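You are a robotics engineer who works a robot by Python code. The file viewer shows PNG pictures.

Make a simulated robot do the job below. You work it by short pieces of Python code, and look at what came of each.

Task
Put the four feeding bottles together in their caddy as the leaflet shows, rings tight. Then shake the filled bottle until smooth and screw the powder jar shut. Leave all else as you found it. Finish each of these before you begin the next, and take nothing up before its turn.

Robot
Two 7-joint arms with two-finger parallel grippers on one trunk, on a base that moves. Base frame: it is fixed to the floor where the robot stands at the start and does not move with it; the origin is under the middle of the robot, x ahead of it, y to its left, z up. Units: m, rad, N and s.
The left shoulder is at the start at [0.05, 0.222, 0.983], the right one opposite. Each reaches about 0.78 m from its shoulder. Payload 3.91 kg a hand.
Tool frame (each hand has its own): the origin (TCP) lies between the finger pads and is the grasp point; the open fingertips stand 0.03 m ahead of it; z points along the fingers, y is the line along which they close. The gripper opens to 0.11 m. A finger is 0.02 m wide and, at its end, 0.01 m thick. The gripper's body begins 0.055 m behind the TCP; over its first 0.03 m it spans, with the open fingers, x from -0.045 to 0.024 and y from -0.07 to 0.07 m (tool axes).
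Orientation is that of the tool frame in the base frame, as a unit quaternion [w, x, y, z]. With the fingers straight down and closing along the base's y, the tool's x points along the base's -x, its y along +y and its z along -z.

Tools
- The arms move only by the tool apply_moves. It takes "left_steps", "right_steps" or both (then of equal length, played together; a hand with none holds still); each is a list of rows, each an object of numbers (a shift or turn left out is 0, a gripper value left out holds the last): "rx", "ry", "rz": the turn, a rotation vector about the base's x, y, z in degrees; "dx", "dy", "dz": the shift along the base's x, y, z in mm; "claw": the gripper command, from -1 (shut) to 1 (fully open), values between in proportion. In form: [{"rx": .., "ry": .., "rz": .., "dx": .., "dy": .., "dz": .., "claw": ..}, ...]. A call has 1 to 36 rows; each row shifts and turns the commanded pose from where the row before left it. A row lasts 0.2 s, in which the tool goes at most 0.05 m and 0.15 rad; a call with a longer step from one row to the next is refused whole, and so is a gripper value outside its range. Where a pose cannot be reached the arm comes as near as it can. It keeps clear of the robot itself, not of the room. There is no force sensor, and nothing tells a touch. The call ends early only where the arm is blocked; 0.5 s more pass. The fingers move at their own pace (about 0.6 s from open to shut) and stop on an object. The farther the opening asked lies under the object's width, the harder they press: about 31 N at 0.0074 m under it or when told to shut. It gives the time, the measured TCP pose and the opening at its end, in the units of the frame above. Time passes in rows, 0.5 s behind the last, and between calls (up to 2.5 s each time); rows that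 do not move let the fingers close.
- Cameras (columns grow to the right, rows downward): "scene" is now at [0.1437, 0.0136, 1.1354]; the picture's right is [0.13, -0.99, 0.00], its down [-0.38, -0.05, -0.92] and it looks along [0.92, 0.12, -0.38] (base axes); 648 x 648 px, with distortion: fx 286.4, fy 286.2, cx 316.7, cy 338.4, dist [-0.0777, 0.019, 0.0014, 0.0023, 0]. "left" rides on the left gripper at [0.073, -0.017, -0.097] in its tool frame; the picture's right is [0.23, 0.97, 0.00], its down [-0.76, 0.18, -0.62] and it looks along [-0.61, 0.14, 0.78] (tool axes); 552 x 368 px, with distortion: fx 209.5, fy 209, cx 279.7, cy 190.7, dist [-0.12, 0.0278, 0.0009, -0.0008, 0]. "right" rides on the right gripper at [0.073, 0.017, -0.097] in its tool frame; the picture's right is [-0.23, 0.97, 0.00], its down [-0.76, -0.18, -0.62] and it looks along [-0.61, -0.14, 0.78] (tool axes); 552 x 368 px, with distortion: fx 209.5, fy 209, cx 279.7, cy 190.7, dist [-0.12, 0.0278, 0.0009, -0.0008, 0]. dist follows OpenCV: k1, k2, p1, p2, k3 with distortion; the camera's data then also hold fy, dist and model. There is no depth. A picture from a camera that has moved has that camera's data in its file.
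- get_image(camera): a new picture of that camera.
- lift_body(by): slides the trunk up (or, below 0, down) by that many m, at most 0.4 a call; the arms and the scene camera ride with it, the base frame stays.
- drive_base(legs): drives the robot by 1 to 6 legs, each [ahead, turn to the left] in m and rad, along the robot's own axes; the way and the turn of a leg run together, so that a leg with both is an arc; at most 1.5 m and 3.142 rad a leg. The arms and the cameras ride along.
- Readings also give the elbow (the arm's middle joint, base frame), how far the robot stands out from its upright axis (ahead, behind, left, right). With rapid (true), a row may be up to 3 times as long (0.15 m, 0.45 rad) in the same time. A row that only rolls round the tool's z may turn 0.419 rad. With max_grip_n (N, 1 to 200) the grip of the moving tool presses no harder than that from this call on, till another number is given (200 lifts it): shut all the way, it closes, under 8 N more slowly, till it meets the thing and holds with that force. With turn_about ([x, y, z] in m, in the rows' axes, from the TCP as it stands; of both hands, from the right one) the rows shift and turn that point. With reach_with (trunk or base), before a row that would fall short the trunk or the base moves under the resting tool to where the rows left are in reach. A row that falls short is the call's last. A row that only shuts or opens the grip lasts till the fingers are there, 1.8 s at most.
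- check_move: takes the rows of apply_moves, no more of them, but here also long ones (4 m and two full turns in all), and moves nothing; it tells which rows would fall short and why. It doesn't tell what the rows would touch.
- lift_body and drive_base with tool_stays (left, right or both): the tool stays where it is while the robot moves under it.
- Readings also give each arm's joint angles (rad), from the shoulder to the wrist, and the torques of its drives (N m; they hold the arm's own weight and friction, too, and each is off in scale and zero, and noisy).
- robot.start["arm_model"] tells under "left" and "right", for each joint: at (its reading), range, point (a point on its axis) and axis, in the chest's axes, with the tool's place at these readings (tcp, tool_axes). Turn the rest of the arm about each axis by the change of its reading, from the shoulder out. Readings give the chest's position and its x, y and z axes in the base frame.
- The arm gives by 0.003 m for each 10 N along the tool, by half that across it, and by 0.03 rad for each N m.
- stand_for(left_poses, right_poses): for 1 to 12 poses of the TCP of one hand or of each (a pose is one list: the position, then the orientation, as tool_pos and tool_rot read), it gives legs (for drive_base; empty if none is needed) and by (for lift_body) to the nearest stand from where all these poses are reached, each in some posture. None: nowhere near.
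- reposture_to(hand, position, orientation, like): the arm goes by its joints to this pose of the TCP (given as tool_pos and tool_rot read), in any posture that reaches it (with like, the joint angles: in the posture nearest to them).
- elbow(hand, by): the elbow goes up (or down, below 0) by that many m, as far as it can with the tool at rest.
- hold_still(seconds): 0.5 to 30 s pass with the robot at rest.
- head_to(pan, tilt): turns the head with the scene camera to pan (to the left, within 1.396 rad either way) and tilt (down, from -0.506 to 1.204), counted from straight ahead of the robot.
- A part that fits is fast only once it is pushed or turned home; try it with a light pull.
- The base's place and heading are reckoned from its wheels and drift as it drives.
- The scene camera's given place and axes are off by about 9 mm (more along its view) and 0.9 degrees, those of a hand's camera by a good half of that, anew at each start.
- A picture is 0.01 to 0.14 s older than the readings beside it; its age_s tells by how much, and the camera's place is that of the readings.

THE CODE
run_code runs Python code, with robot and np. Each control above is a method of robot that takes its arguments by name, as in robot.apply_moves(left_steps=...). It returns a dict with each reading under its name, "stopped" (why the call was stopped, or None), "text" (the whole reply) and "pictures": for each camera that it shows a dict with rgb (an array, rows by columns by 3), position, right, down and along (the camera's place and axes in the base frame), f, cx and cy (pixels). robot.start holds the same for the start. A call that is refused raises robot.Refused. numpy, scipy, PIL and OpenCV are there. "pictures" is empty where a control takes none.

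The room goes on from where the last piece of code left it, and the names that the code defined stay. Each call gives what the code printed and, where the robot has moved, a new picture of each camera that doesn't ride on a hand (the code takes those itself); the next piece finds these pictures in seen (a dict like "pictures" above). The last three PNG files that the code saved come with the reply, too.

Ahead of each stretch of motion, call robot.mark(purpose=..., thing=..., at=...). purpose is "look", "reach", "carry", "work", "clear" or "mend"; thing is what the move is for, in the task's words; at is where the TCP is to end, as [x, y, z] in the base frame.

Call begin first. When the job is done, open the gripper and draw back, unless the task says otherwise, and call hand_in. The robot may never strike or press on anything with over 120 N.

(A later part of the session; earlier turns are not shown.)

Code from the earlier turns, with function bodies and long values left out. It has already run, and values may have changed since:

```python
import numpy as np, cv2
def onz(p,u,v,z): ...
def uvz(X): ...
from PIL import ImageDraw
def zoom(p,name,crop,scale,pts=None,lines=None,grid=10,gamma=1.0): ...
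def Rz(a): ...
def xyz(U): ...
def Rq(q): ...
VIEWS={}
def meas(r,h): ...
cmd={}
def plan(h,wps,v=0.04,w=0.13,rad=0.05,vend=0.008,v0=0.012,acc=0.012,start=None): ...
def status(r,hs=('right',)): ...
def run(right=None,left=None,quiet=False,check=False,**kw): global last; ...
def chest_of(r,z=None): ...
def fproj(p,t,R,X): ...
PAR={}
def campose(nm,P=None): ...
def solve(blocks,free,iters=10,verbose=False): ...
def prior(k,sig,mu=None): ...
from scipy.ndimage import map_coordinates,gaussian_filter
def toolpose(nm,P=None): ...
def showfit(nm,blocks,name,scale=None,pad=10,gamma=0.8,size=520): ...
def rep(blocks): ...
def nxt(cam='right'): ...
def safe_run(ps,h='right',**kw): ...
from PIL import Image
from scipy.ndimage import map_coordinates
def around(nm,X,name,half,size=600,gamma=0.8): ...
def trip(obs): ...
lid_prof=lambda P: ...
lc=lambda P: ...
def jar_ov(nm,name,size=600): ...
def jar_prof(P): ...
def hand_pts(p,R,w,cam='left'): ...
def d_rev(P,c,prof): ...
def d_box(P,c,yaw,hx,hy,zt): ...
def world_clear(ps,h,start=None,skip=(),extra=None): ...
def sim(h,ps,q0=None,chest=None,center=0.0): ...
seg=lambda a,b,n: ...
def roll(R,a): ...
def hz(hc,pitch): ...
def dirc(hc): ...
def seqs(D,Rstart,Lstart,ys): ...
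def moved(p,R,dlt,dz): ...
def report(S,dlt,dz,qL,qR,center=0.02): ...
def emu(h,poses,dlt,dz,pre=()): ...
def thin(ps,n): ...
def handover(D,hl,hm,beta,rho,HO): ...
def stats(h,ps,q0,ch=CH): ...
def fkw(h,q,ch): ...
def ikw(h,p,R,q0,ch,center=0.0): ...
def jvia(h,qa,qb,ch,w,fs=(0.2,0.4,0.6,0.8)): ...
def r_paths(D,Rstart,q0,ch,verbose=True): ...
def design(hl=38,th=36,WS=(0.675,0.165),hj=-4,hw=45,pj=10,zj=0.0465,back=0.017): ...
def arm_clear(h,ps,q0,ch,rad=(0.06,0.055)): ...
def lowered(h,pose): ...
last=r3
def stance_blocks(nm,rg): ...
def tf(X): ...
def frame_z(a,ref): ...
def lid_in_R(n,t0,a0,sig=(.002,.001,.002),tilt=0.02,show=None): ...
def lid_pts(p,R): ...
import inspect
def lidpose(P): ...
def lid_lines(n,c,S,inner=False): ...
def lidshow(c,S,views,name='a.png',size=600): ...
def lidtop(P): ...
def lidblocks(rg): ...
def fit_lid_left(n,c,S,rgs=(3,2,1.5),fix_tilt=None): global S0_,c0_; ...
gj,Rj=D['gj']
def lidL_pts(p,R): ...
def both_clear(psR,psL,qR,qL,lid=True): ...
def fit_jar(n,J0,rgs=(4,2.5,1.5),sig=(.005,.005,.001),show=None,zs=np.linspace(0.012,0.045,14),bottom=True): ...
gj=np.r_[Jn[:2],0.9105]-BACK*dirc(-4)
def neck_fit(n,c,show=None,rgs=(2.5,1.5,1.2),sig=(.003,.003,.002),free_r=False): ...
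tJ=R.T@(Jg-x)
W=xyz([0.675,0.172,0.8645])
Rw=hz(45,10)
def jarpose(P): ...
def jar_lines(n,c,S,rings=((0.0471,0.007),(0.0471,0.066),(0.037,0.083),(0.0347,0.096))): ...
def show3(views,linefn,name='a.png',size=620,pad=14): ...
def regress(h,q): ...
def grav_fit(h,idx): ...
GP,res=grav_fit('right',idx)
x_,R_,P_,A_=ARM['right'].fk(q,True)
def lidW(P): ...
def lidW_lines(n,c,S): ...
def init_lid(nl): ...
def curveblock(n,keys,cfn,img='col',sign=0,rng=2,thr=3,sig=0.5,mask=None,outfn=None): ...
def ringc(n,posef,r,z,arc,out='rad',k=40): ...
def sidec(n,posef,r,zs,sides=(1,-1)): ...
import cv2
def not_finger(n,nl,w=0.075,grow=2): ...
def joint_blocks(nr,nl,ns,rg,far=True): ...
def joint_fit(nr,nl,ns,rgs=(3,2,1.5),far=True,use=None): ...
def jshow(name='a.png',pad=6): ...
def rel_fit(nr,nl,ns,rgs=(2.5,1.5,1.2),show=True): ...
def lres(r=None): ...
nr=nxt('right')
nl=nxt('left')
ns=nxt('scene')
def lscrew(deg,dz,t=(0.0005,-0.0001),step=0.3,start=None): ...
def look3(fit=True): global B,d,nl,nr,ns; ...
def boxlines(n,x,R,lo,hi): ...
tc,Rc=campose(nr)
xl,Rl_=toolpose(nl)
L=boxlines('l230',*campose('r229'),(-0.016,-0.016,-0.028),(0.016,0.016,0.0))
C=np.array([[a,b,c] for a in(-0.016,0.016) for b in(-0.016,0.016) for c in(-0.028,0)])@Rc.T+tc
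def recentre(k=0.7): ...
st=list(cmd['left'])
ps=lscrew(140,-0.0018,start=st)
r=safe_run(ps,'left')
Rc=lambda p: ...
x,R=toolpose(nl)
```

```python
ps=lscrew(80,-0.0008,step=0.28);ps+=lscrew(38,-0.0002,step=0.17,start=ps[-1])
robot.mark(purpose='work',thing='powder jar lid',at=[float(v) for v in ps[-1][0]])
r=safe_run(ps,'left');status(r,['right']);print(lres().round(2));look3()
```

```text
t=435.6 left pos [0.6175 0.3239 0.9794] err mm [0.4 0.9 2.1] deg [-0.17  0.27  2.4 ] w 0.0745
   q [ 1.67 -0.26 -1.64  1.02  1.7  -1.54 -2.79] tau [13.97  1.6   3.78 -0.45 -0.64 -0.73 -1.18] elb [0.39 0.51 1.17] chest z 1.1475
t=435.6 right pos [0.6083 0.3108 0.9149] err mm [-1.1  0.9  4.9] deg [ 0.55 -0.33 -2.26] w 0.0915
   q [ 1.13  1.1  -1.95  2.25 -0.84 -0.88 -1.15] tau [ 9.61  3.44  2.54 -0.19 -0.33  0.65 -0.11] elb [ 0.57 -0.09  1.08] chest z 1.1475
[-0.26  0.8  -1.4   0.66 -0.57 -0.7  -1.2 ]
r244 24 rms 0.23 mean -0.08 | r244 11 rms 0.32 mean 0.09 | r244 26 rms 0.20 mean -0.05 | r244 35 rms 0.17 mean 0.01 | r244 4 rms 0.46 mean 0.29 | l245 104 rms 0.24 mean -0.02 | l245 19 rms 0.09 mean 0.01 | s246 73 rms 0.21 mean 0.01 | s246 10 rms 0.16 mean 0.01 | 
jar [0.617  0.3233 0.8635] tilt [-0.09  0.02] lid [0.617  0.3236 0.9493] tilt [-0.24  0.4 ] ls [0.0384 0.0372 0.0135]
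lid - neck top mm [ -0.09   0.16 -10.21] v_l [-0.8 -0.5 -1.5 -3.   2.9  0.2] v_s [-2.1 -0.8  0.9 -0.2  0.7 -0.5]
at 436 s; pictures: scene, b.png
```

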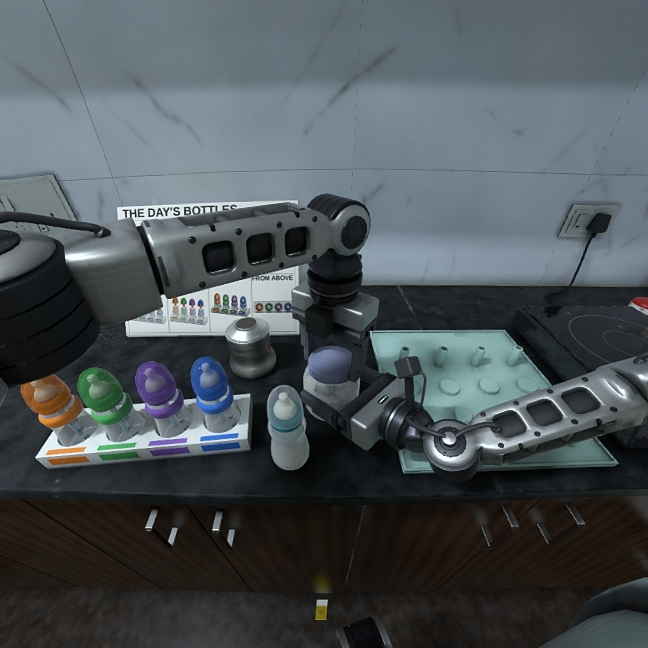

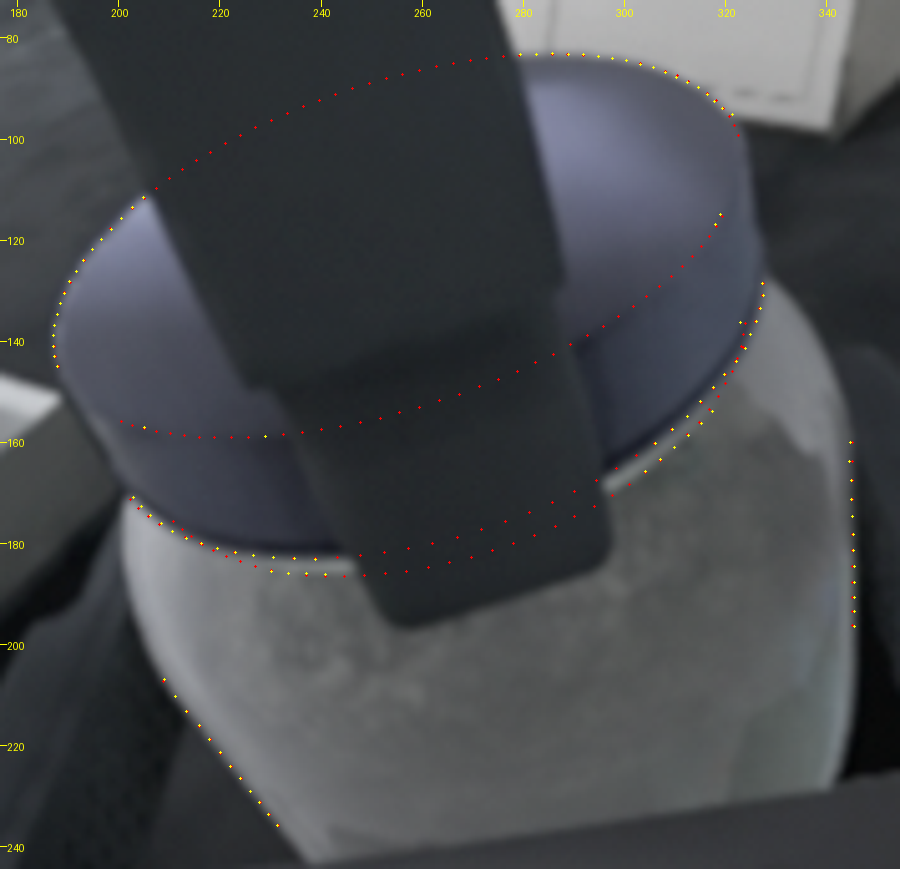

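```python
ps=lscrew(9.5,0,step=0.06)
robot.mark(purpose='work',thing='powder jar lid',at=[float(v) for v in ps[-1][0]])
r=safe_run(ps,'left');status(r,['right']);print(lres().round(2));nr_prev,nl_prev=nr,nl;look3()
def sheet(items,name,size=480,gamma=0.8,cols=4,stretch=False):
    ims=[]
    for n,crop in items:
        a=VIEWS[n]['rgb'][crop[1]:crop[3],crop[0]:crop[2]].astype(float)
        if stretch: lo,hi=np.percentile(a,[2,99]);a=np.clip((a-lo)/(hi-lo),0,1)*255
        im=Image.fromarray((255*(a/255)**gamma).astype(np.uint8));im=im.resize((size,int(size*im.height/im.width)),Image.BICUBIC);ImageDraw.Draw(im).text((4,4),n,fill=(255,255,0));ims.append(im)
    h=max(i.height for i in ims);S=Image.new('RGB',(size*min(cols,len(ims)),h*((len(ims)-1)//cols+1)))
    for i,im in enumerate(ims): S.paste(im,((i%cols)*size,(i//cols)*h))
    S.save(name)
sheet([(n,(200,60,350,225)) for n in('l236','l239','l242','l245',nl)]+[(n,(185,75,355,245)) for n in('r241','r244',nr)],'a.png',stretch=True)
```

```text
t=437.2 left pos [0.6179 0.3238 0.9794] err mm [0.7 0.7 2.1] deg [0.03 0.11 2.81] w 0.0735
   q [ 1.67 -0.26 -1.65  1.02  1.71 -1.53 -2.94] tau [14.03  1.18  4.17 -0.42 -0.52 -0.44 -1.55] elb [0.4  0.51 1.18] chest z 1.1494
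t=437.2 right pos [0.6084 0.3109 0.9149] err mm [-1.   1.   4.9] deg [ 0.5  -0.27 -2.45] w 0.0915
   q [ 1.13  1.1  -1.95  2.25 -0.84 -0.88 -1.15] tau [ 9.18  3.1   2.31  0.11 -0.14  0.51 -0.32] elb [ 0.57 -0.1   1.08] chest z 1.1494
[-0.19  0.35 -1.    0.74 -0.45 -0.41 -1.57]
r247 24 rms 0.18 mean 0.05 | r247 10 rms 0.36 mean 0.02 | r247 25 rms 0.22 mean -0.03 | r247 32 rms 0.17 mean -0.02 | l248 91 rms 0.19 mean 0.01 | l248 10 rms 0.44 mean -0.29 | s249 69 rms 0.21 mean 0.05 | s249 10 rms 0.35 mean -0.04 | 
jar [0.6172 0.323  0.8639] tilt [-0.19  0.  ] lid [0.6173 0.324  0.9491] tilt [ 0.7 -0.1] ls [0.0382 0.0377 0.013 ]
lid - neck top mm [  0.11   0.65 -10.78] v_l [ 0.5 -1.8 -0.9  5.9  6.4  0.4] v_s [-3.2 -0.8  1.6 -1.1 -0.2 -0.2]
at 438 s; pictures: scene, b.png, a.png
```

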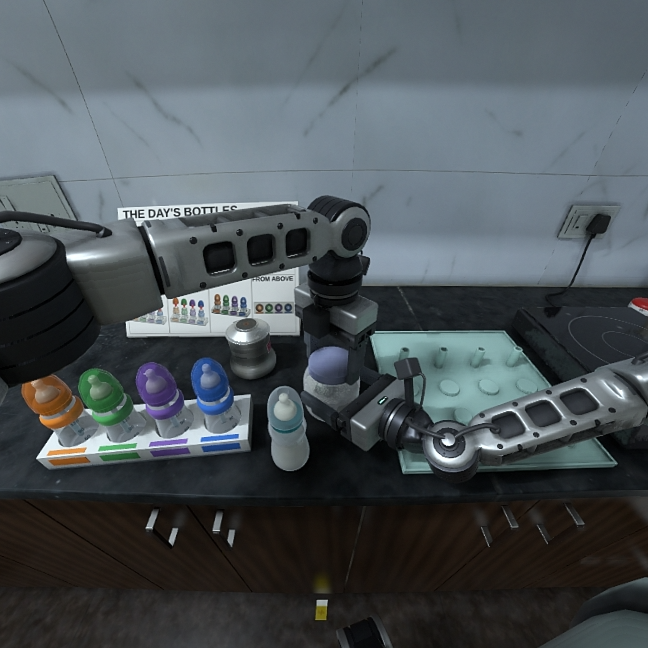

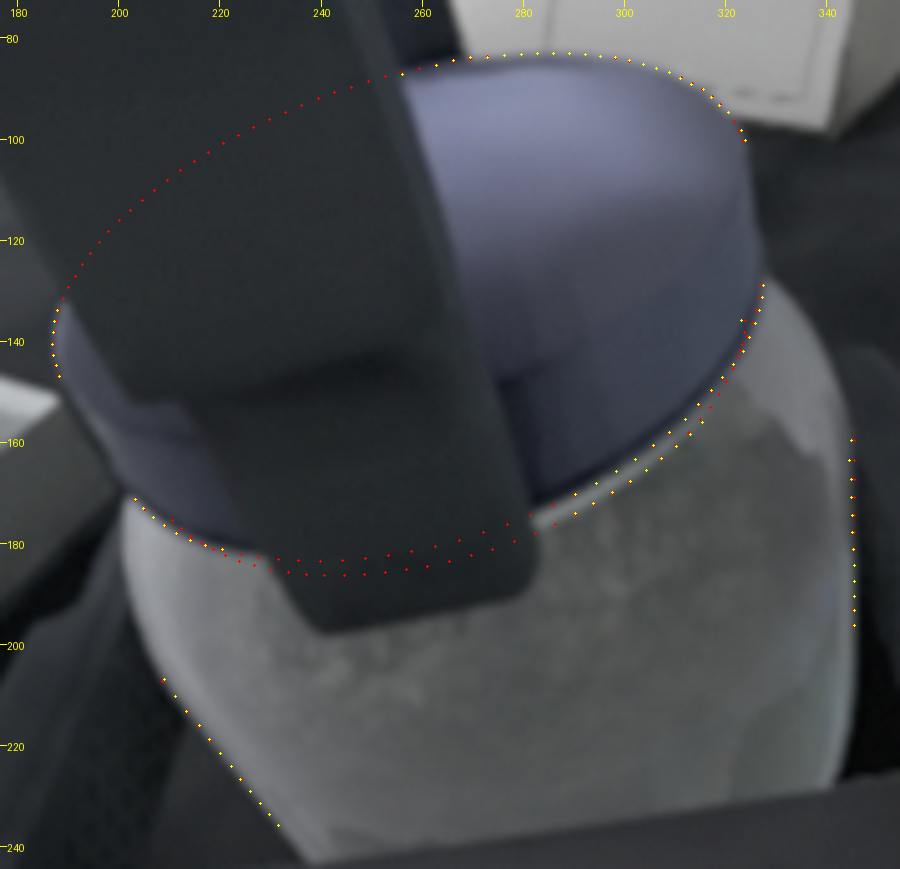

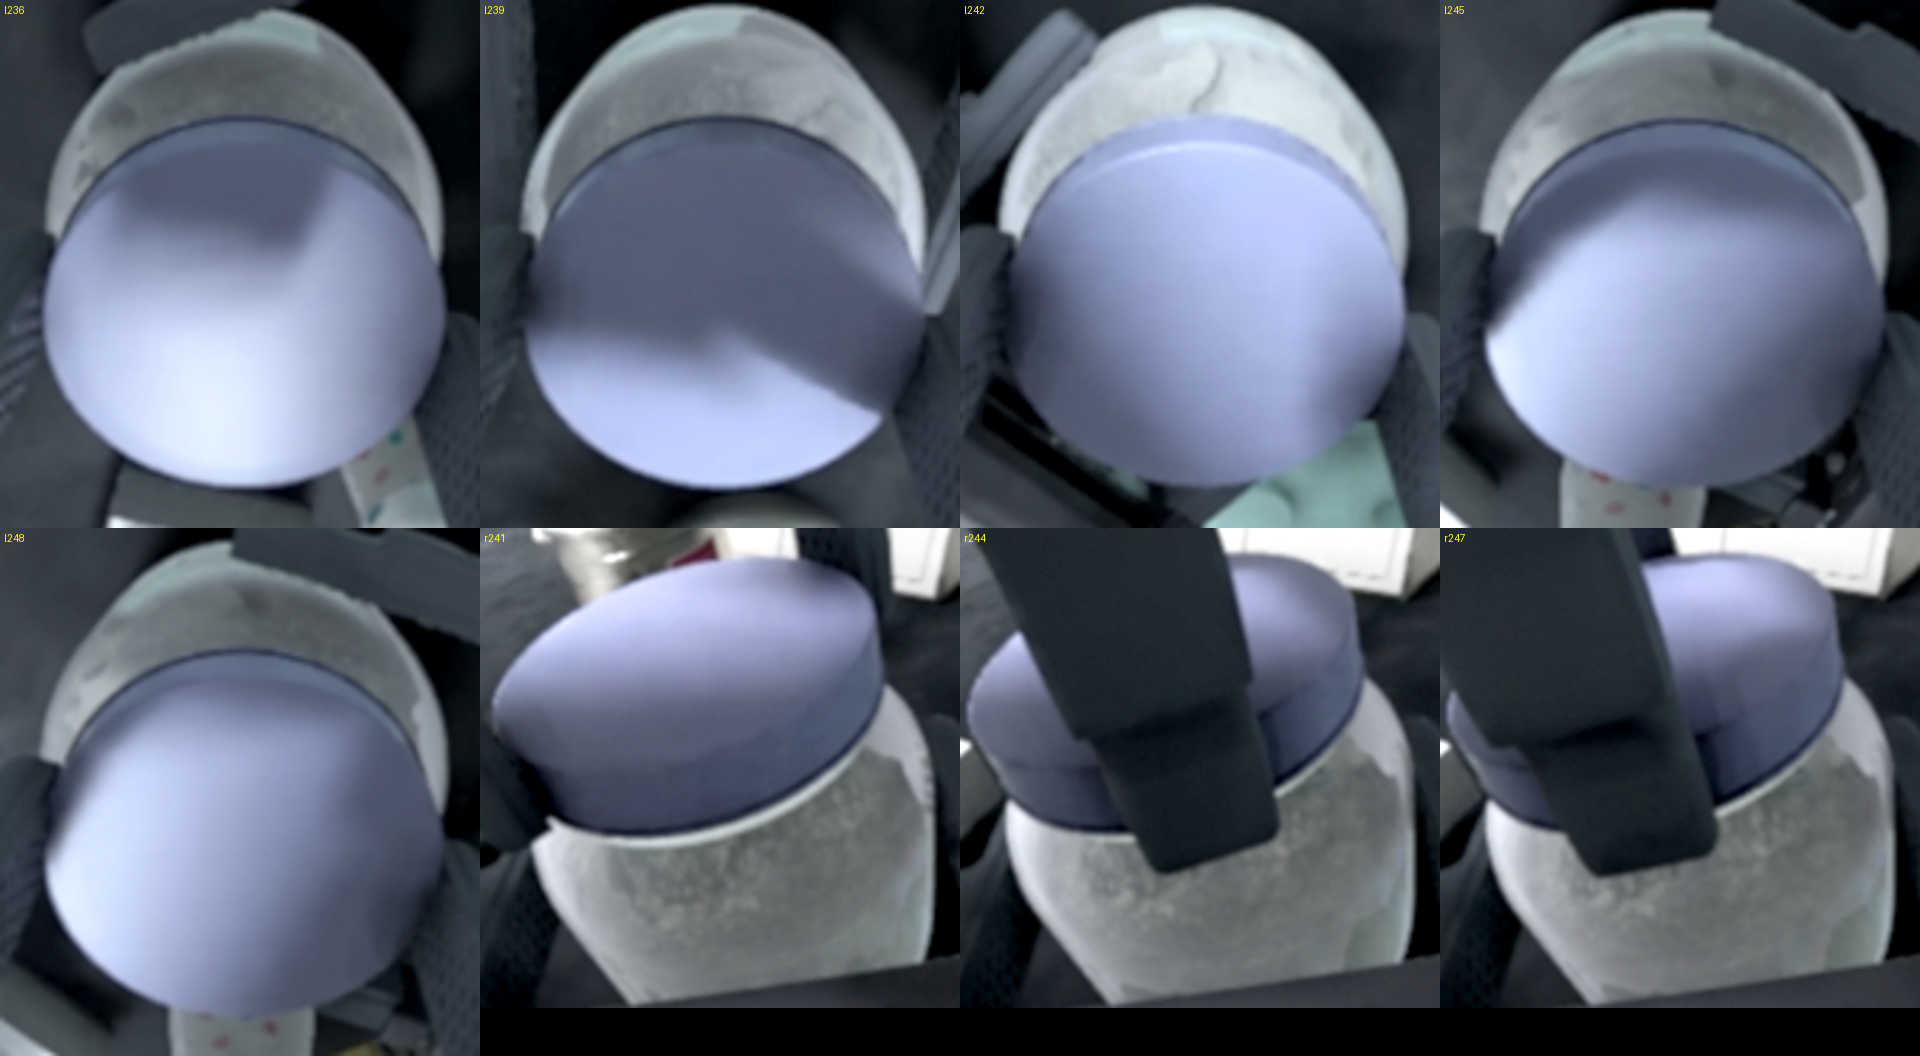

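```python
def colprof(n,x0,y0,y1,slope=0.0,hw=3):
    a=VIEWS[n]['rgb'].astype(float).mean(2);ys=np.arange(y0,y1,0.1)
    return ys,np.mean([map_coordinates(a,[ys+slope*k,np.full_like(ys,x0+k)],order=3) for k in range(-hw,hw+1)],0)
def edge_at(n,x0,y0,y1,sign,slope):
    ys,p=colprof(n,x0,y0,y1,slope);g=np.gradient(gaussian_filter(p,5))*sign;return ys[g.argmax()]
for n in('r232','r235','r238','r241','r244','r247'):
    o=[]
    for x0,sl,yc in((222,0.25,182),(304,-0.62,164),(310,-0.8,159)):
        bead=edge_at(n,x0,yc-2,yc+7,-1,sl);lid=edge_at(n,x0,bead-7,bead-1,1,sl);o.append(f'x{x0}: lid {lid:.1f} bead {bead:.1f} gap {bead-lid:.2f}')
    top=edge_at(n,292,55,95,-1,0.1)
    print(n,' | '.join(o),f'| top far edge {top:.2f}')
# jar's own shift in the picture, from its powder pattern
def shift(a,b,box):
    A=VIEWS[a]['rgb'].astype(np.float32).mean(2);Bm=VIEWS[b]['rgb'].astype(np.float32).mean(2);f=lambda I:(gaussian_filter(I,0.7)-gaussian_filter(I,4))[box[1]:box[3],box[0]:box[2]]
    return np.round(cv2.phaseCorrelate(f(A),f(Bm),cv2.createHanningWindow((box[2]-box[0],box[3]-box[1]),cv2.CV_32F))[0],2)
for a,b in(('r238','r241'),('r241','r244'),('r244','r247')): print(a,b,shift(a,b,(295,170,345,228)),shift(a,b,(222,198,290,232)))
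t,R=campose('r241');X=jarpose(PAR)[0]+[0,0,0.085]+0.038*(t-jarpose(PAR)[0])*[1,1,0]/np.linalg.norm((t-jarpose(PAR)[0])[:2]);print('px per mm near rim',fproj(VIEWS['r241'],t,R,X-[0,0,0.001])-fproj(VIEWS['r241'],t,R,X))
```

```text
r232 x222: lid 178.7 bead 182.9 gap 4.20 | x304: lid 162.3 bead 168.2 gap 5.90 | x310: lid 157.0 bead 162.9 gap 5.90 | top far edge 68.50
r235 x222: lid 186.6 bead 188.9 gap 2.30 | x304: lid 162.2 bead 168.1 gap 5.90 | x310: lid 157.0 bead 163.0 gap 6.00 | top far edge 82.40
r238 x222: lid 180.8 bead 183.8 gap 3.00 | x304: lid 162.1 bead 168.1 gap 6.00 | x310: lid 157.2 bead 163.0 gap 5.80 | top far edge 82.40
r241 x222: lid 182.2 bead 185.7 gap 3.50 | x304: lid 163.7 bead 167.9 gap 4.20 | x310: lid 159.0 bead 163.2 gap 4.20 | top far edge 85.10
r244 x222: lid 181.6 bead 185.5 gap 3.90 | x304: lid 162.1 bead 165.7 gap 3.60 | x310: lid 157.2 bead 160.8 gap 3.60 | top far edge 83.50
r247 x222: lid 181.6 bead 185.6 gap 4.00 | x304: lid 162.1 bead 165.7 gap 3.60 | x310: lid 157.4 bead 160.9 gap 3.50 | top far edge 83.30
r238 r241 [ 0.14 -0.11] [-0.02 -0.16]
r241 r244 [ 0.08 -0.99] [ 18.02 -43.18]
r244 r247 [0.22 0.1 ] [0.05 0.18]
px per mm near rim [0.5284 1.5004]
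at 438 s; pictures: none, as the robot has not moved
```

```python
CH=chest_of(last);qR=np.array(last['right_joint angles']);qL=np.array(last['left_joint angles'])
pR,RRc,_=cmd['right'];pL,RLc,_=cmd['left']
pR2=pR+[0.0002,0.0003,0.0005]
Lrel=[pL+[0,0,0.0015],Rz(np.radians(2.6))@RLc,0.066]
psR=[[pR+[0,0,0.004],RRc,0.101],[pR+[0,0,0.002],RRc,0.101],[pR2,RRc,0.101],[pR2,RRc,0.101],[pR2,RRc,0.083]]
psL=[Lrel]*5
robot.mark(purpose='mend',thing='powder jar',at=[float(v) for v in pR2])
r=run(right=psR,left=psL)
assert not r['stopped'] and 0.089<r['right_width']<0.095
restL=xyz([0.58,0.37,1.17]);R0=cmd['left'][1];p0=cmd['left'][0]
out=[[p0,R0,0.092]]+plan('left',[(p0+[0,0,0.085],Rz(0.15)@R0,0.092),(restL,Rz(1.0)@R0,0.10)],v=0.045,rad=0.04,start=[p0,R0,0.092])
print(stats('left',out,np.array(r['left_joint angles']),CH)[1],world_clear(out,'left'),both_clear([cmd['right']]*len(out),out,qR,qL,lid=False).T[0])
run(left=out,check=True)
nr=nxt('right');zoom(VIEWS[nr],'a.png',(150,50,400,260),4,grid=20,gamma=0.8)
```

```text
t=439.4 right pos [0.6094 0.3106 0.9107] err mm [-0.2  0.4  0.2] deg [ 0.18 -0.15  0.03] w 0.0919
   q [ 1.13  1.12 -1.96  2.23 -0.88 -0.82 -1.12] tau [10.85  2.27  4.69  0.95 -0.53  0.02  0.19] elb [ 0.56 -0.1   1.08] chest z 1.1494
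t=439.4 left pos [0.6177 0.3241 0.9795] err mm [0.5 1.  0.7] deg [ 0.11 -0.03 -0.15] w 0.0735
   q [ 1.67 -0.26 -1.65  1.02  1.71 -1.53 -2.94] tau [14.16  0.02  5.45 -0.23  0.47  0.14  0.06] elb [0.39 0.51 1.18] chest z 1.1494
n=14 end [ 2.04  0.44 -1.47  1.61  2.02 -1.83 -1.96] maxdq 0.15 margin 0.06(j7) err 0.0000 elbow [0.41 0.59 1.28] minz 1.18 {'filled': 67, 'BB': 70, 'steel': 77, 'counter': 83, 'BP': 102, 'caddy': 111} [ 10  10   9  15  27  49  77 108 138 165 187 203 214 219]
14 rows: every row is in reach
at 440 s; pictures: scene, a.png
```

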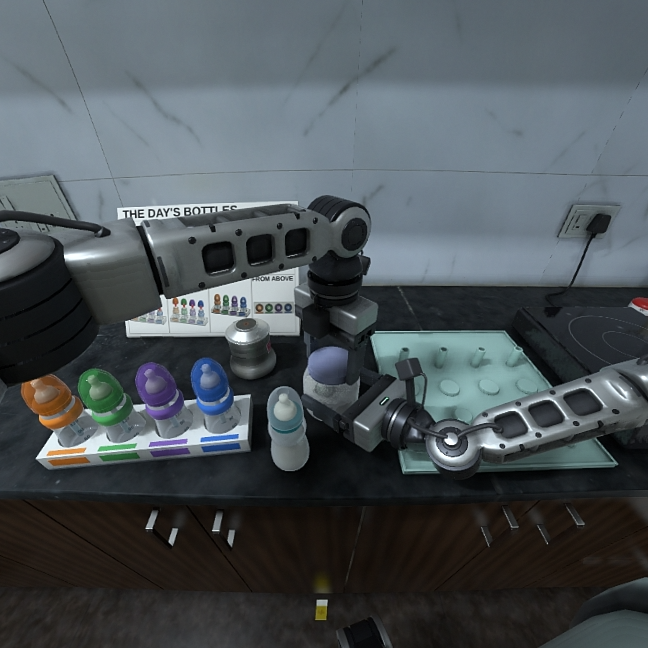

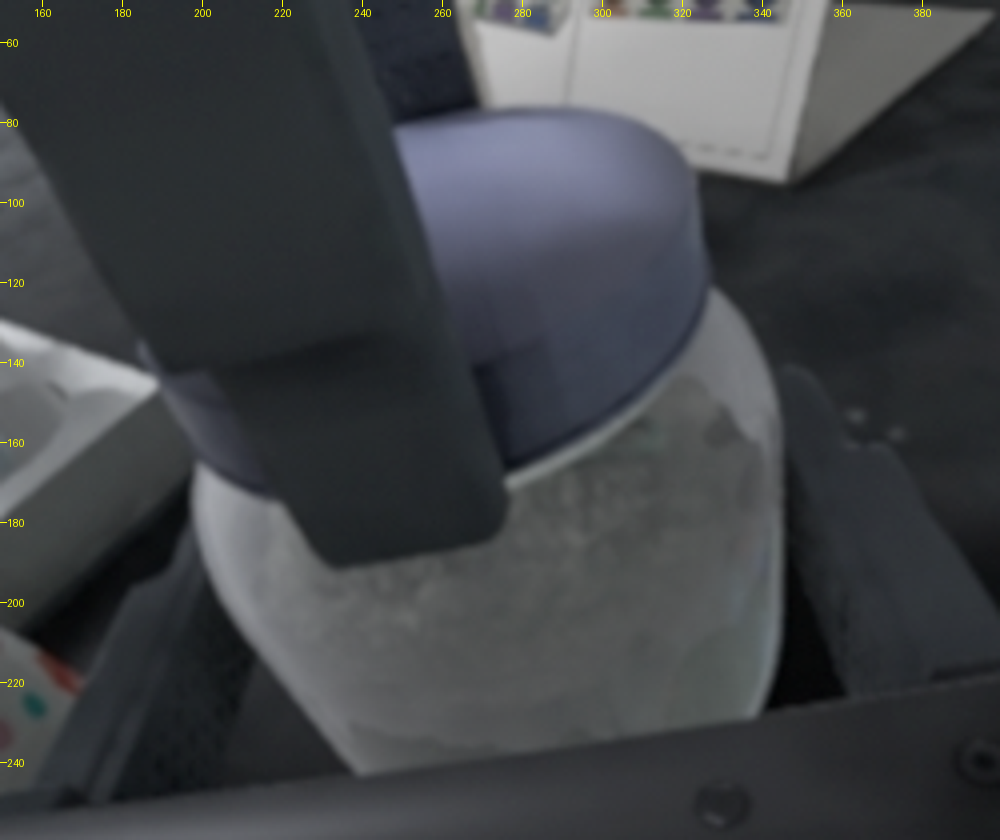

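```python
robot.mark(purpose='clear',thing='powder jar lid',at=[float(v) for v in restL])
r=safe_run(out,'left');status(r,['right'])
nr=nxt('right');ns=nxt('scene');nr_ref=nr
zoom(VIEWS[nr],'a.png',(150,50,400,260),4,grid=20,gamma=0.8)
# the two pale specks on the counter: were they there before the jar came?
P_=[onz(nr,u,0.8645) for u in((363,153),(373,158))];print([uvz(p).round(3) for p in P_])
items=[]
for n in ('s205','s219',ns):
    u=fproj(VIEWS[n],*campose(n),np.array(P_[0]));items.append((n,(int(u[0])-22,int(u[1])-22,int(u[0])+22,int(u[1])+22)))
for n in ('r206','l210','l218'):
    u=fproj(VIEWS[n],*campose(n),np.array(P_[0]));print(n,u)
    if 25<u[0]<527 and 25<u[1]<343: items.append((n,(int(u[0])-22,int(u[1])-22,int(u[0])+22,int(u[1])+22)))
sheet(items,'b.png',size=320,gamma=0.5,cols=6)
```

```text
t=443.4 left pos [0.4807 0.495  1.1696] err mm [ 1.4  1.5 -0.4] deg [-0.32  0.4   0.15] w 0.0995
   q [ 2.07  0.44 -1.51  1.61  2.05 -1.82 -1.97] tau [12.65 -0.18  4.83 -3.05 -0.13 -0.13  0.  ] elb [0.26 0.67 1.28] chest z 1.1484
t=443.4 right pos [0.6093 0.3106 0.9106] err mm [-0.3  0.4  0.1] deg [ 0.17 -0.15 -0.11] w 0.092
   q [ 1.13  1.12 -1.95  2.23 -0.88 -0.82 -1.12] tau [10.72  1.87  4.34  0.76 -0.2  -0.09  0.06] elb [ 0.56 -0.1   1.08] chest z 1.1484
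Traceback (most recent call last):
  File "code245", line 6, in <module>
    P_=[onz(nr,u,0.8645) for u in((363,153),(373,158))];print([uvz(p).round(3) for p in P_])
        ~~~^^^^^^^^^^^^^
TypeError: onz() missing 1 required positional argument: 'z'
at 444 s; pictures: scene, a.png
```

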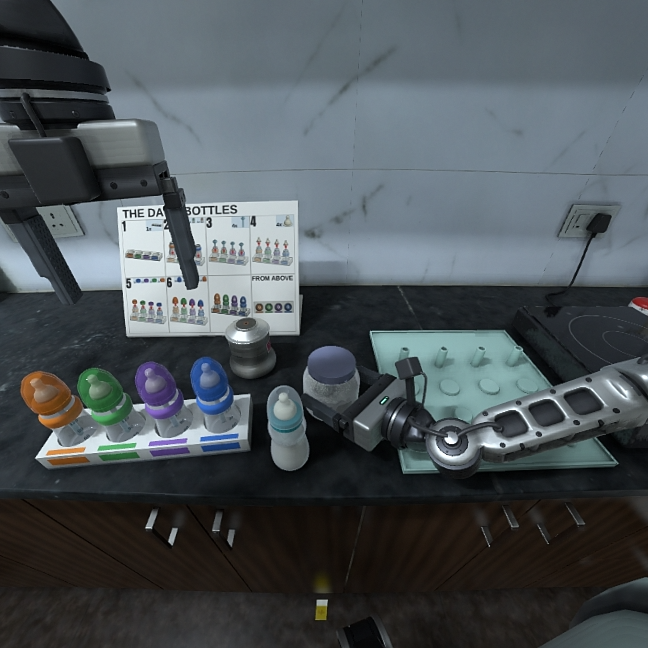

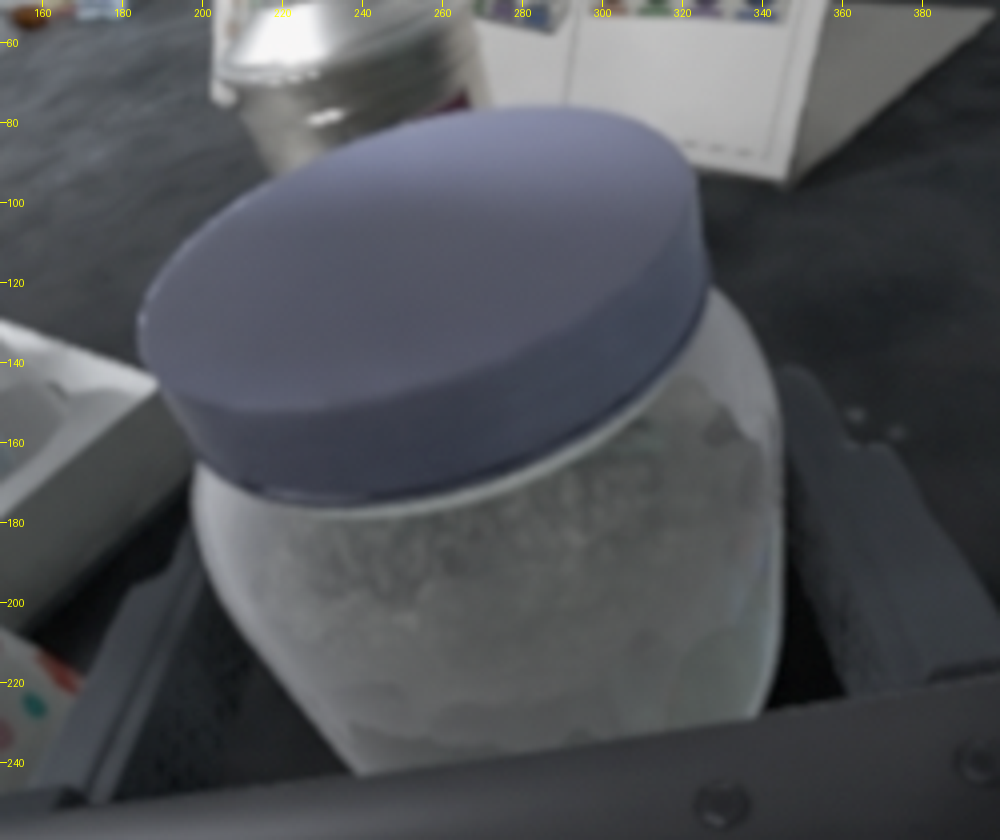

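```python
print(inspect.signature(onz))
def hit(n,u,z):
    from scipy.optimize import least_squares
    t,R=campose(n);f=lambda xy:fproj(VIEWS[n],t,R,np.r_[xy,z])-np.array(u,float);return np.r_[least_squares(f,W[:2]).x,z]
P_=[hit(nr,u,0.8645) for u in((363,153),(373,158))];print([uvz(p).round(3) for p in P_])
items=[]
for n in ('s205','s219',ns,'r206','l210','l218'):
    u=fproj(VIEWS[n],*campose(n),P_[0]);H_,W_=VIEWS[n]['rgb'].shape[:2];print(n,u.round(0))
    if 25<u[0]<W_-25 and 25<u[1]<H_-25: items.append((n,(int(u[0])-22,int(u[1])-22,int(u[0])+22,int(u[1])+22)))
sheet(items,'b.png',size=320,gamma=0.5,cols=6)
def jar_in_hand(n,t0=None,show=None,rgs=(4,2.5,1.5)):
    """closed jar (with lid) in the right tool: base centre and axis"""
    x,R=toolpose(n);c=x+R@(tJ if t0 is None else t0);PAR['jt']=np.r_[c,0,0];j0=PAR['jt'].copy()
    for rg in rgs:
        Bk=[curveblock(n,['jt'],sidec(n,jarpose,0.0471,np.linspace(0.03,0.064,12)),'lum',-1,rg,3),
            curveblock(n,['jt'],ringc(n,jarpose,0.0373,0.0988,(70,290),k=60),'col',0,rg,4),
            curveblock(n,['jt'],ringc(n,jarpose,0.0384,0.0851,(-65,65),out=-1),'lum',1,rg,3)]
        solve(Bk+[prior('jt',[.004,.004,.01,.02,.02],j0)],['jt'],5)
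    rep(Bk);c,S=jarpose(PAR);t_=R.T@(c-x);print(n,'jar base',c,'in hand',(t_*1000).round(1),'tilt deg',np.degrees(PAR['jt'][3:]).round(2))
    if show: showfit(n,Bk,show,size=600)
    return t_
tJ2=jar_in_hand(nr,show='a.png')
CH=chest_of(last);qR=np.array(last['right_joint angles']);g0=cmd['right'][0]
gb=gj.copy();mid=(gb+g0)/2
back=plan('right',[(g0+[0,0,0.04],Rw,None),(mid+[0,0,0.058],hz(14,10),None),(gb+[0,0,0.05]-0.02*dirc(-4),Rj,None),(gb+[0,0,0.016],Rj,None)],v=0.035,rad=[0.025,0.05,0.03],v0=0.008,vend=0.006)
print(stats('right',back,qR,CH)[1],world_clear(back,'right'),arm_clear('right',back,qR,CH));c=run(right=back,check=True)
```

```text
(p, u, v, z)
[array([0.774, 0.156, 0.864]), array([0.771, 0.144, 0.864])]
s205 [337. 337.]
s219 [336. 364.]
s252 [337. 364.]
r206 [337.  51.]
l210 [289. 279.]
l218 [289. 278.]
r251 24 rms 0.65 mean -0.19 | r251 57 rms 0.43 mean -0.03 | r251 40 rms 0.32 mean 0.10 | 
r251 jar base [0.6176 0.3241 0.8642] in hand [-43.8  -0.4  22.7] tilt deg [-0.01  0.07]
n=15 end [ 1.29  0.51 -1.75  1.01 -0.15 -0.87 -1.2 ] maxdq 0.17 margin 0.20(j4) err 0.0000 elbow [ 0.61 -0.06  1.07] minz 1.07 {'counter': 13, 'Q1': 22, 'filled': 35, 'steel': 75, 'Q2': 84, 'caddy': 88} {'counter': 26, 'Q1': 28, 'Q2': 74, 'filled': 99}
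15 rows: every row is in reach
at 446 s; pictures: scene, b.png, a.png
```

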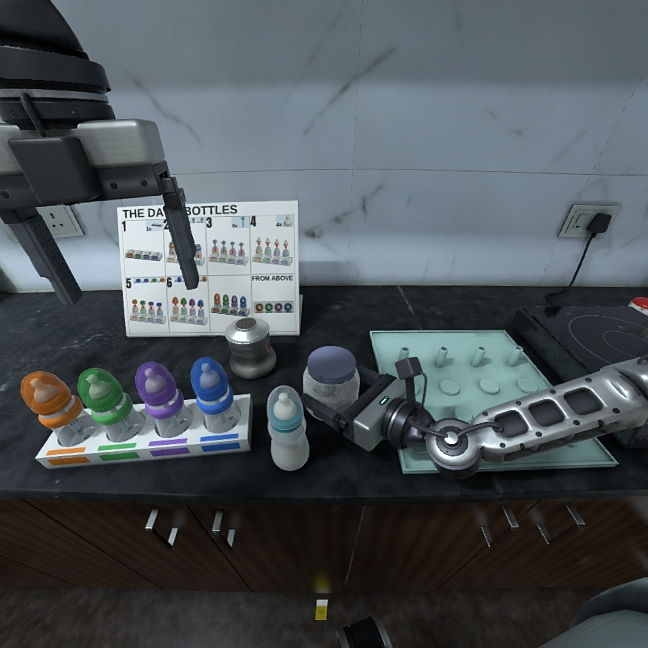

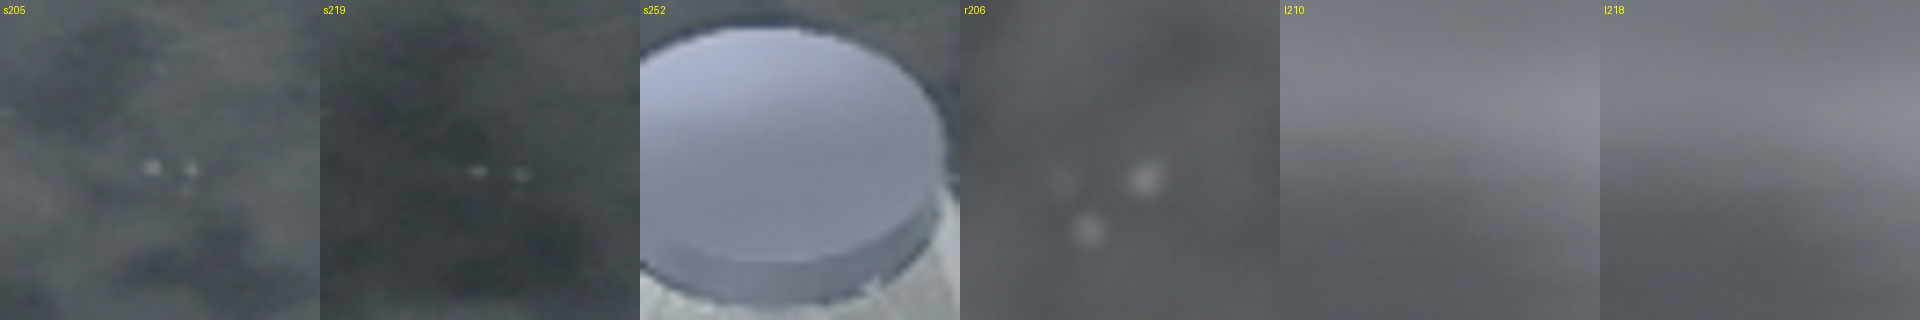

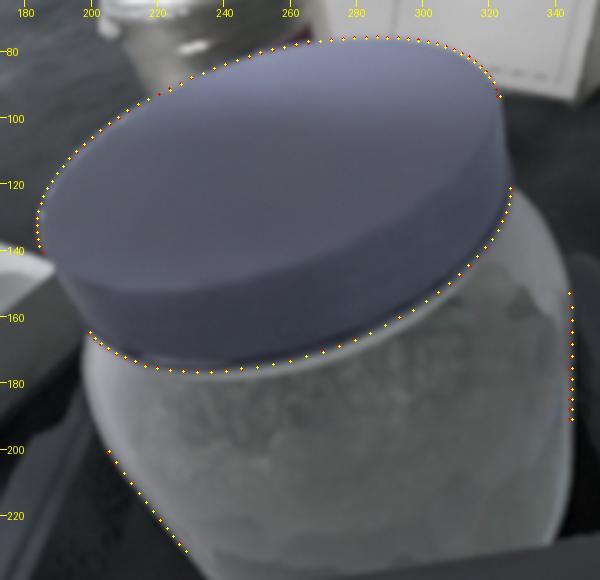

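```python
back=plan('right',[(g0+[0,0,0.04],Rw,None),(mid+[0,0,0.058],hz(14,10),None),(gb+[0,0,0.05]-0.02*dirc(-4),Rj,None),(gb+[0,0,0.008],Rj,None)],v=0.035,rad=[0.025,0.05,0.03],v0=0.008,vend=0.005)
robot.mark(purpose='carry',thing='powder jar',at=[float(v) for v in gb])
r=safe_run(back)
nr=nxt('right');tJ3=jar_in_hand(nr,tJ2,show='a.png',rgs=(10,6,3,1.5))
q=np.array(r['right_joint angles']);print('residual',(np.array(r['right_joint torques'])-np.c_[regress('right',q),np.eye(7)]@GP).round(2))
```

```text
t=449.9 right pos [0.9477 0.3303 0.9177] err mm [ 1.2 -0.3 -0.8] deg [0.16 0.2  0.13] w 0.092
   q [ 1.26  0.49 -1.72  0.97 -0.18 -0.85 -1.2 ] tau [24.81  0.37  6.66 -1.46 -1.55 -0.18  0.2 ] elb [0.61 0.08 1.07] chest z 1.1487
r253 24 rms 0.27 mean -0.17 | r253 23 rms 0.18 mean -0.02 | r253 32 rms 0.25 mean -0.01 | 
r253 jar base [0.9631 0.3331 0.8712] in hand [-44.   -0.1  22.7] tilt deg [0.1  0.32]
residual [ 3.52 -0.7   1.03 -0.07 -0.83 -0.11  0.06]
at 450 s; pictures: scene, a.png
```

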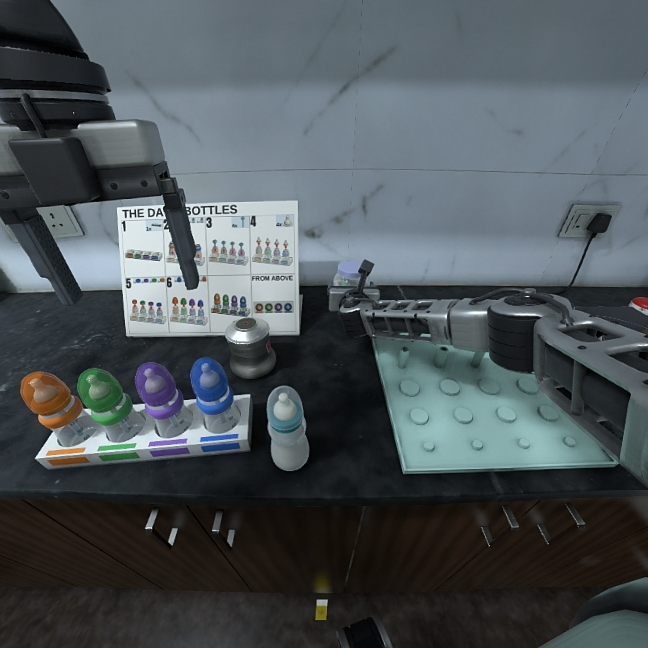

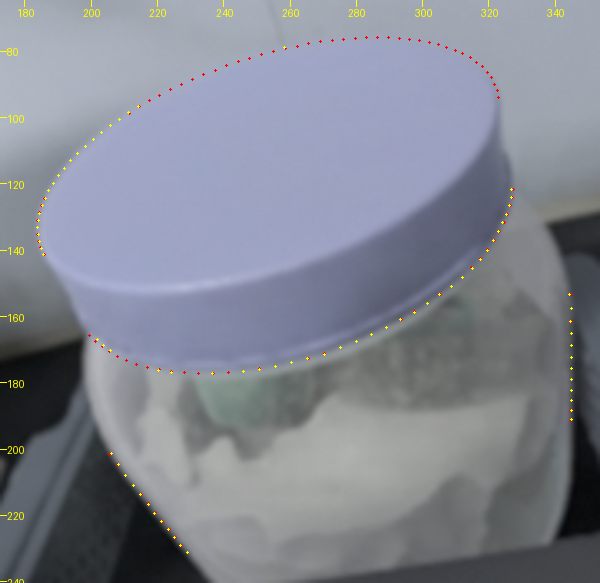

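```python
g=gb+[-0.0006,0,-0.0002]
dn=[[np.r_[g[:2],z],Rj,0.083] for z in(0.9145,0.9115,g[2])]
robot.mark(purpose='carry',thing='powder jar',at=[float(v) for v in g])
r=safe_run(dn);q=np.array(r['right_joint angles']);print('residual',(np.array(r['right_joint torques'])-np.c_[regress('right',q),np.eye(7)]@GP).round(2))
nr=nxt('right');tJ4=jar_in_hand(nr,tJ3,rgs=(3,1.5));Jend=PAR['jt'][:3].copy()
restR=xyz([0.70,-0.02,1.10]);CH=chest_of(last)
outR=[[g,Rj,0.11]]+plan('right',[(g-0.085*Rj[:,2]+[0,0,0.004],Rj,0.11),(g-0.15*Rj[:,2]+[0,0,0.06],hz(2,10),0.11),(restR,hz(20,12),0.11)],v=0.045,rad=0.035,v0=0.008,start=[g,Rj,0.11])
print(stats('right',outR,q,CH)[1],world_clear(outR,'right',extra={'jar':(Jend[:2],[(0.0475,0.8645),(0.0475,0.93),(0.039,0.945),(0.039,0.965)])}),arm_clear('right',outR,q,CH));c=run(right=outR,check=True)
```

```text
t=451.4 right pos [0.9459 0.3319 0.912 ] err mm [-0.   1.3  1.7] deg [0.06 0.26 0.05] w 0.092
   q [ 1.25  0.48 -1.72  0.95 -0.19 -0.84 -1.18] tau [25.67  0.38  6.64 -1.41 -1.39 -0.27  0.06] elb [0.61 0.09 1.06] chest z 1.1486
residual [ 4.38 -0.72  1.12 -0.02 -0.68 -0.19 -0.08]
r254 24 rms 0.30 mean -0.19 | r254 45 rms 0.15 mean -0.02 | r254 33 rms 0.16 mean 0.05 | 
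r254 jar base [0.9617 0.3351 0.8654] in hand [-43.9  -0.1  22.7] tilt deg [0.06 0.31]
n=15 end [ 1.54  1.87 -1.59  2.51  0.27 -0.63 -1.8 ] maxdq 0.21 margin 0.00(j4) err 0.0199 elbow [ 0.34 -0.31  1.15] minz 1.06 {'jar': 6, 'counter': 10, 'Q1': 30, 'Q2': 86, 'steel': 96, 'filled': 109} {'Q1': 16, 'counter': 16, 'Q2': 66, 'filled': 97}
15 rows: right hand would fall short: row 13, 14 (row 13: joint 4 at its end (1 is at the shoulder); short by 0.007 m and 0.0 rad; the last pose is in reach with the trunk moved by -0.1 m; with reach_with the robot looks for a place from which the rows are in reach)
at 452 s; pictures: scene
```

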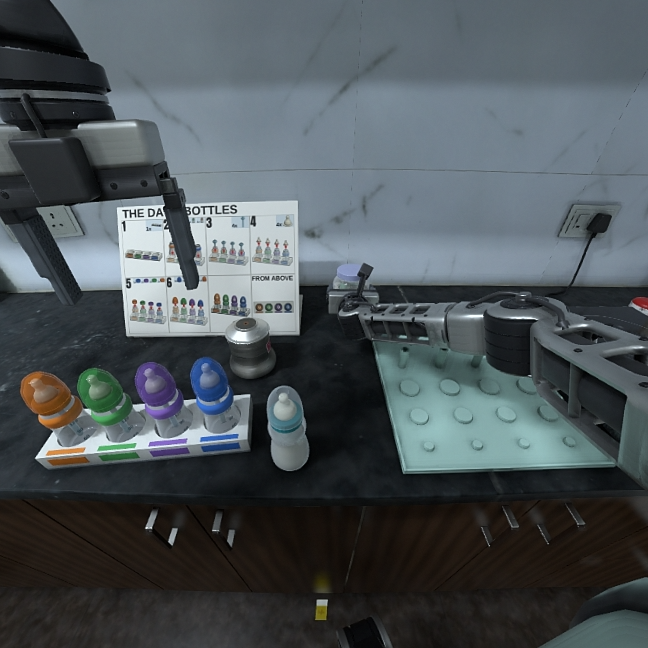

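```python
g2=g-[0,0,0.002]
robot.mark(purpose='carry',thing='powder jar',at=[float(v) for v in g2])
r=safe_run([[g2,Rj,0.083]]);q=np.array(r['right_joint angles']);rs=np.array(r['right_joint torques'])-np.c_[regress('right',q),np.eye(7)]@GP;print('residual',rs.round(2))
restR=xyz([0.77,-0.05,1.09]);CH=chest_of(last)
outR=[[g2+[0,0,0.0005],Rj,0.11]]+plan('right',[(g-0.085*Rj[:,2]+[0,0,0.004],Rj,0.11),(g-0.15*Rj[:,2]+[0,0,0.06],hz(2,10),0.11),(restR,hz(18,14),0.11)],v=0.045,rad=0.035,v0=0.008,start=[g2+[0,0,0.0005],Rj,0.11])
print(stats('right',outR,q,CH)[1],world_clear(outR,'right',extra={'jar':(Jend[:2],[(0.0475,0.8645),(0.0475,0.93),(0.039,0.945),(0.039,0.965)])}),arm_clear('right',outR,q,CH));c=run(right=outR,check=True)
nr=nxt('right');tJ4=jar_in_hand(nr,tJ3,rgs=(3,1.5))
```

```text
t=452.7 right pos [0.9458 0.3321 0.9115] err mm [-0.1  1.5  3.2] deg [ 0.02 -0.07  0.14] w 0.092
   q [ 1.25  0.48 -1.72  0.94 -0.2  -0.84 -1.18] tau [21.95  1.1   5.27 -0.74 -0.78 -0.17  0.31] elb [0.61 0.09 1.06] chest z 1.1487
residual [ 0.68 -0.02 -0.23  0.66 -0.07 -0.08  0.17]
n=14 end [ 1.57  1.74 -1.62  2.28  0.38 -0.54 -1.91] maxdq 0.22 margin 0.24(j4) err 0.0000 elbow [ 0.38 -0.3   1.15] minz 1.06 {'jar': 6, 'counter': 8, 'Q1': 30, 'Q2': 82, 'steel': 96, 'filled': 111} {'Q1': 15, 'counter': 15, 'Q2': 65, 'filled': 100}
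14 rows: every row is in reach
r255 24 rms 0.32 mean -0.20 | r255 45 rms 0.16 mean -0.03 | r255 33 rms 0.25 mean 0.01 | 
r255 jar base [0.9614 0.3346 0.8644] in hand [-43.9  -0.2  22.8] tilt deg [ 0.   -0.05]
at 453 s; pictures: scene
```

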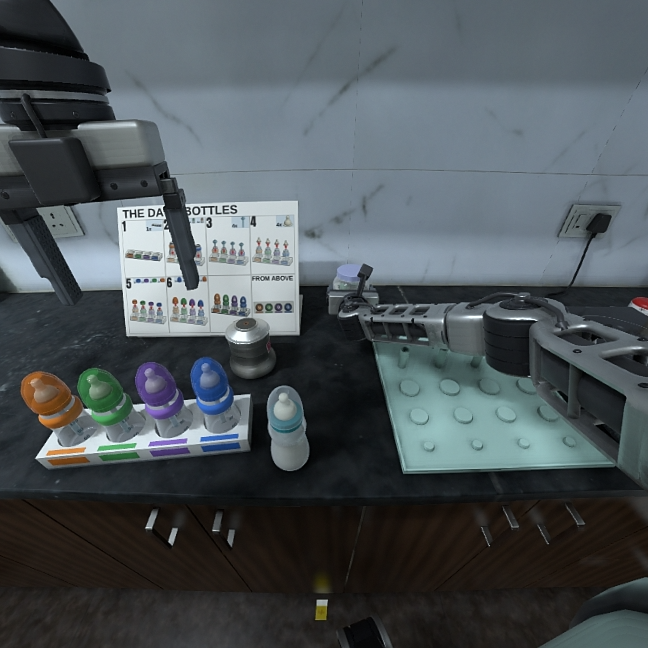

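```python
robot.mark(purpose='clear',thing='powder jar',at=[float(v) for v in restR])
r=safe_run(outR)
nr=nxt('right');nl=nxt('left');ns=nxt('scene')
zoom(VIEWS[ns],'a.png',(10,240,400,490),4.6,grid=0,gamma=0.85)
im=Image.new('RGB',(1104*1+0,736*2));im.paste(Image.fromarray(VIEWS[nr]['rgb']).resize((1104,736),Image.BICUBIC),(0,0));im.paste(Image.fromarray(VIEWS[nl]['rgb']).resize((1104,736),Image.BICUBIC),(0,736));im.save('b.png')
p0_=robot.start['pictures']['scene']['rgb'] if 'scene' in robot.start.get('pictures',{}) else None
if p0_ is not None: Image.fromarray(p0_).resize((972,972),Image.BICUBIC).save('c.png')
```

```text
t=457.4 right pos [0.7626 0.1291 1.0888] err mm [ 1.8  0.6 -1.2] deg [ 0.01 -0.17  0.03] w 0.1097
   q [ 1.55  1.73 -1.61  2.27  0.36 -0.54 -1.89] tau [ 8.55 -0.38  7.52 -1.04 -0.78  0.41  0.18] elb [ 0.45 -0.21  1.15] chest z 1.1484
at 457 s; pictures: scene, a.png, b.png, c.png
```

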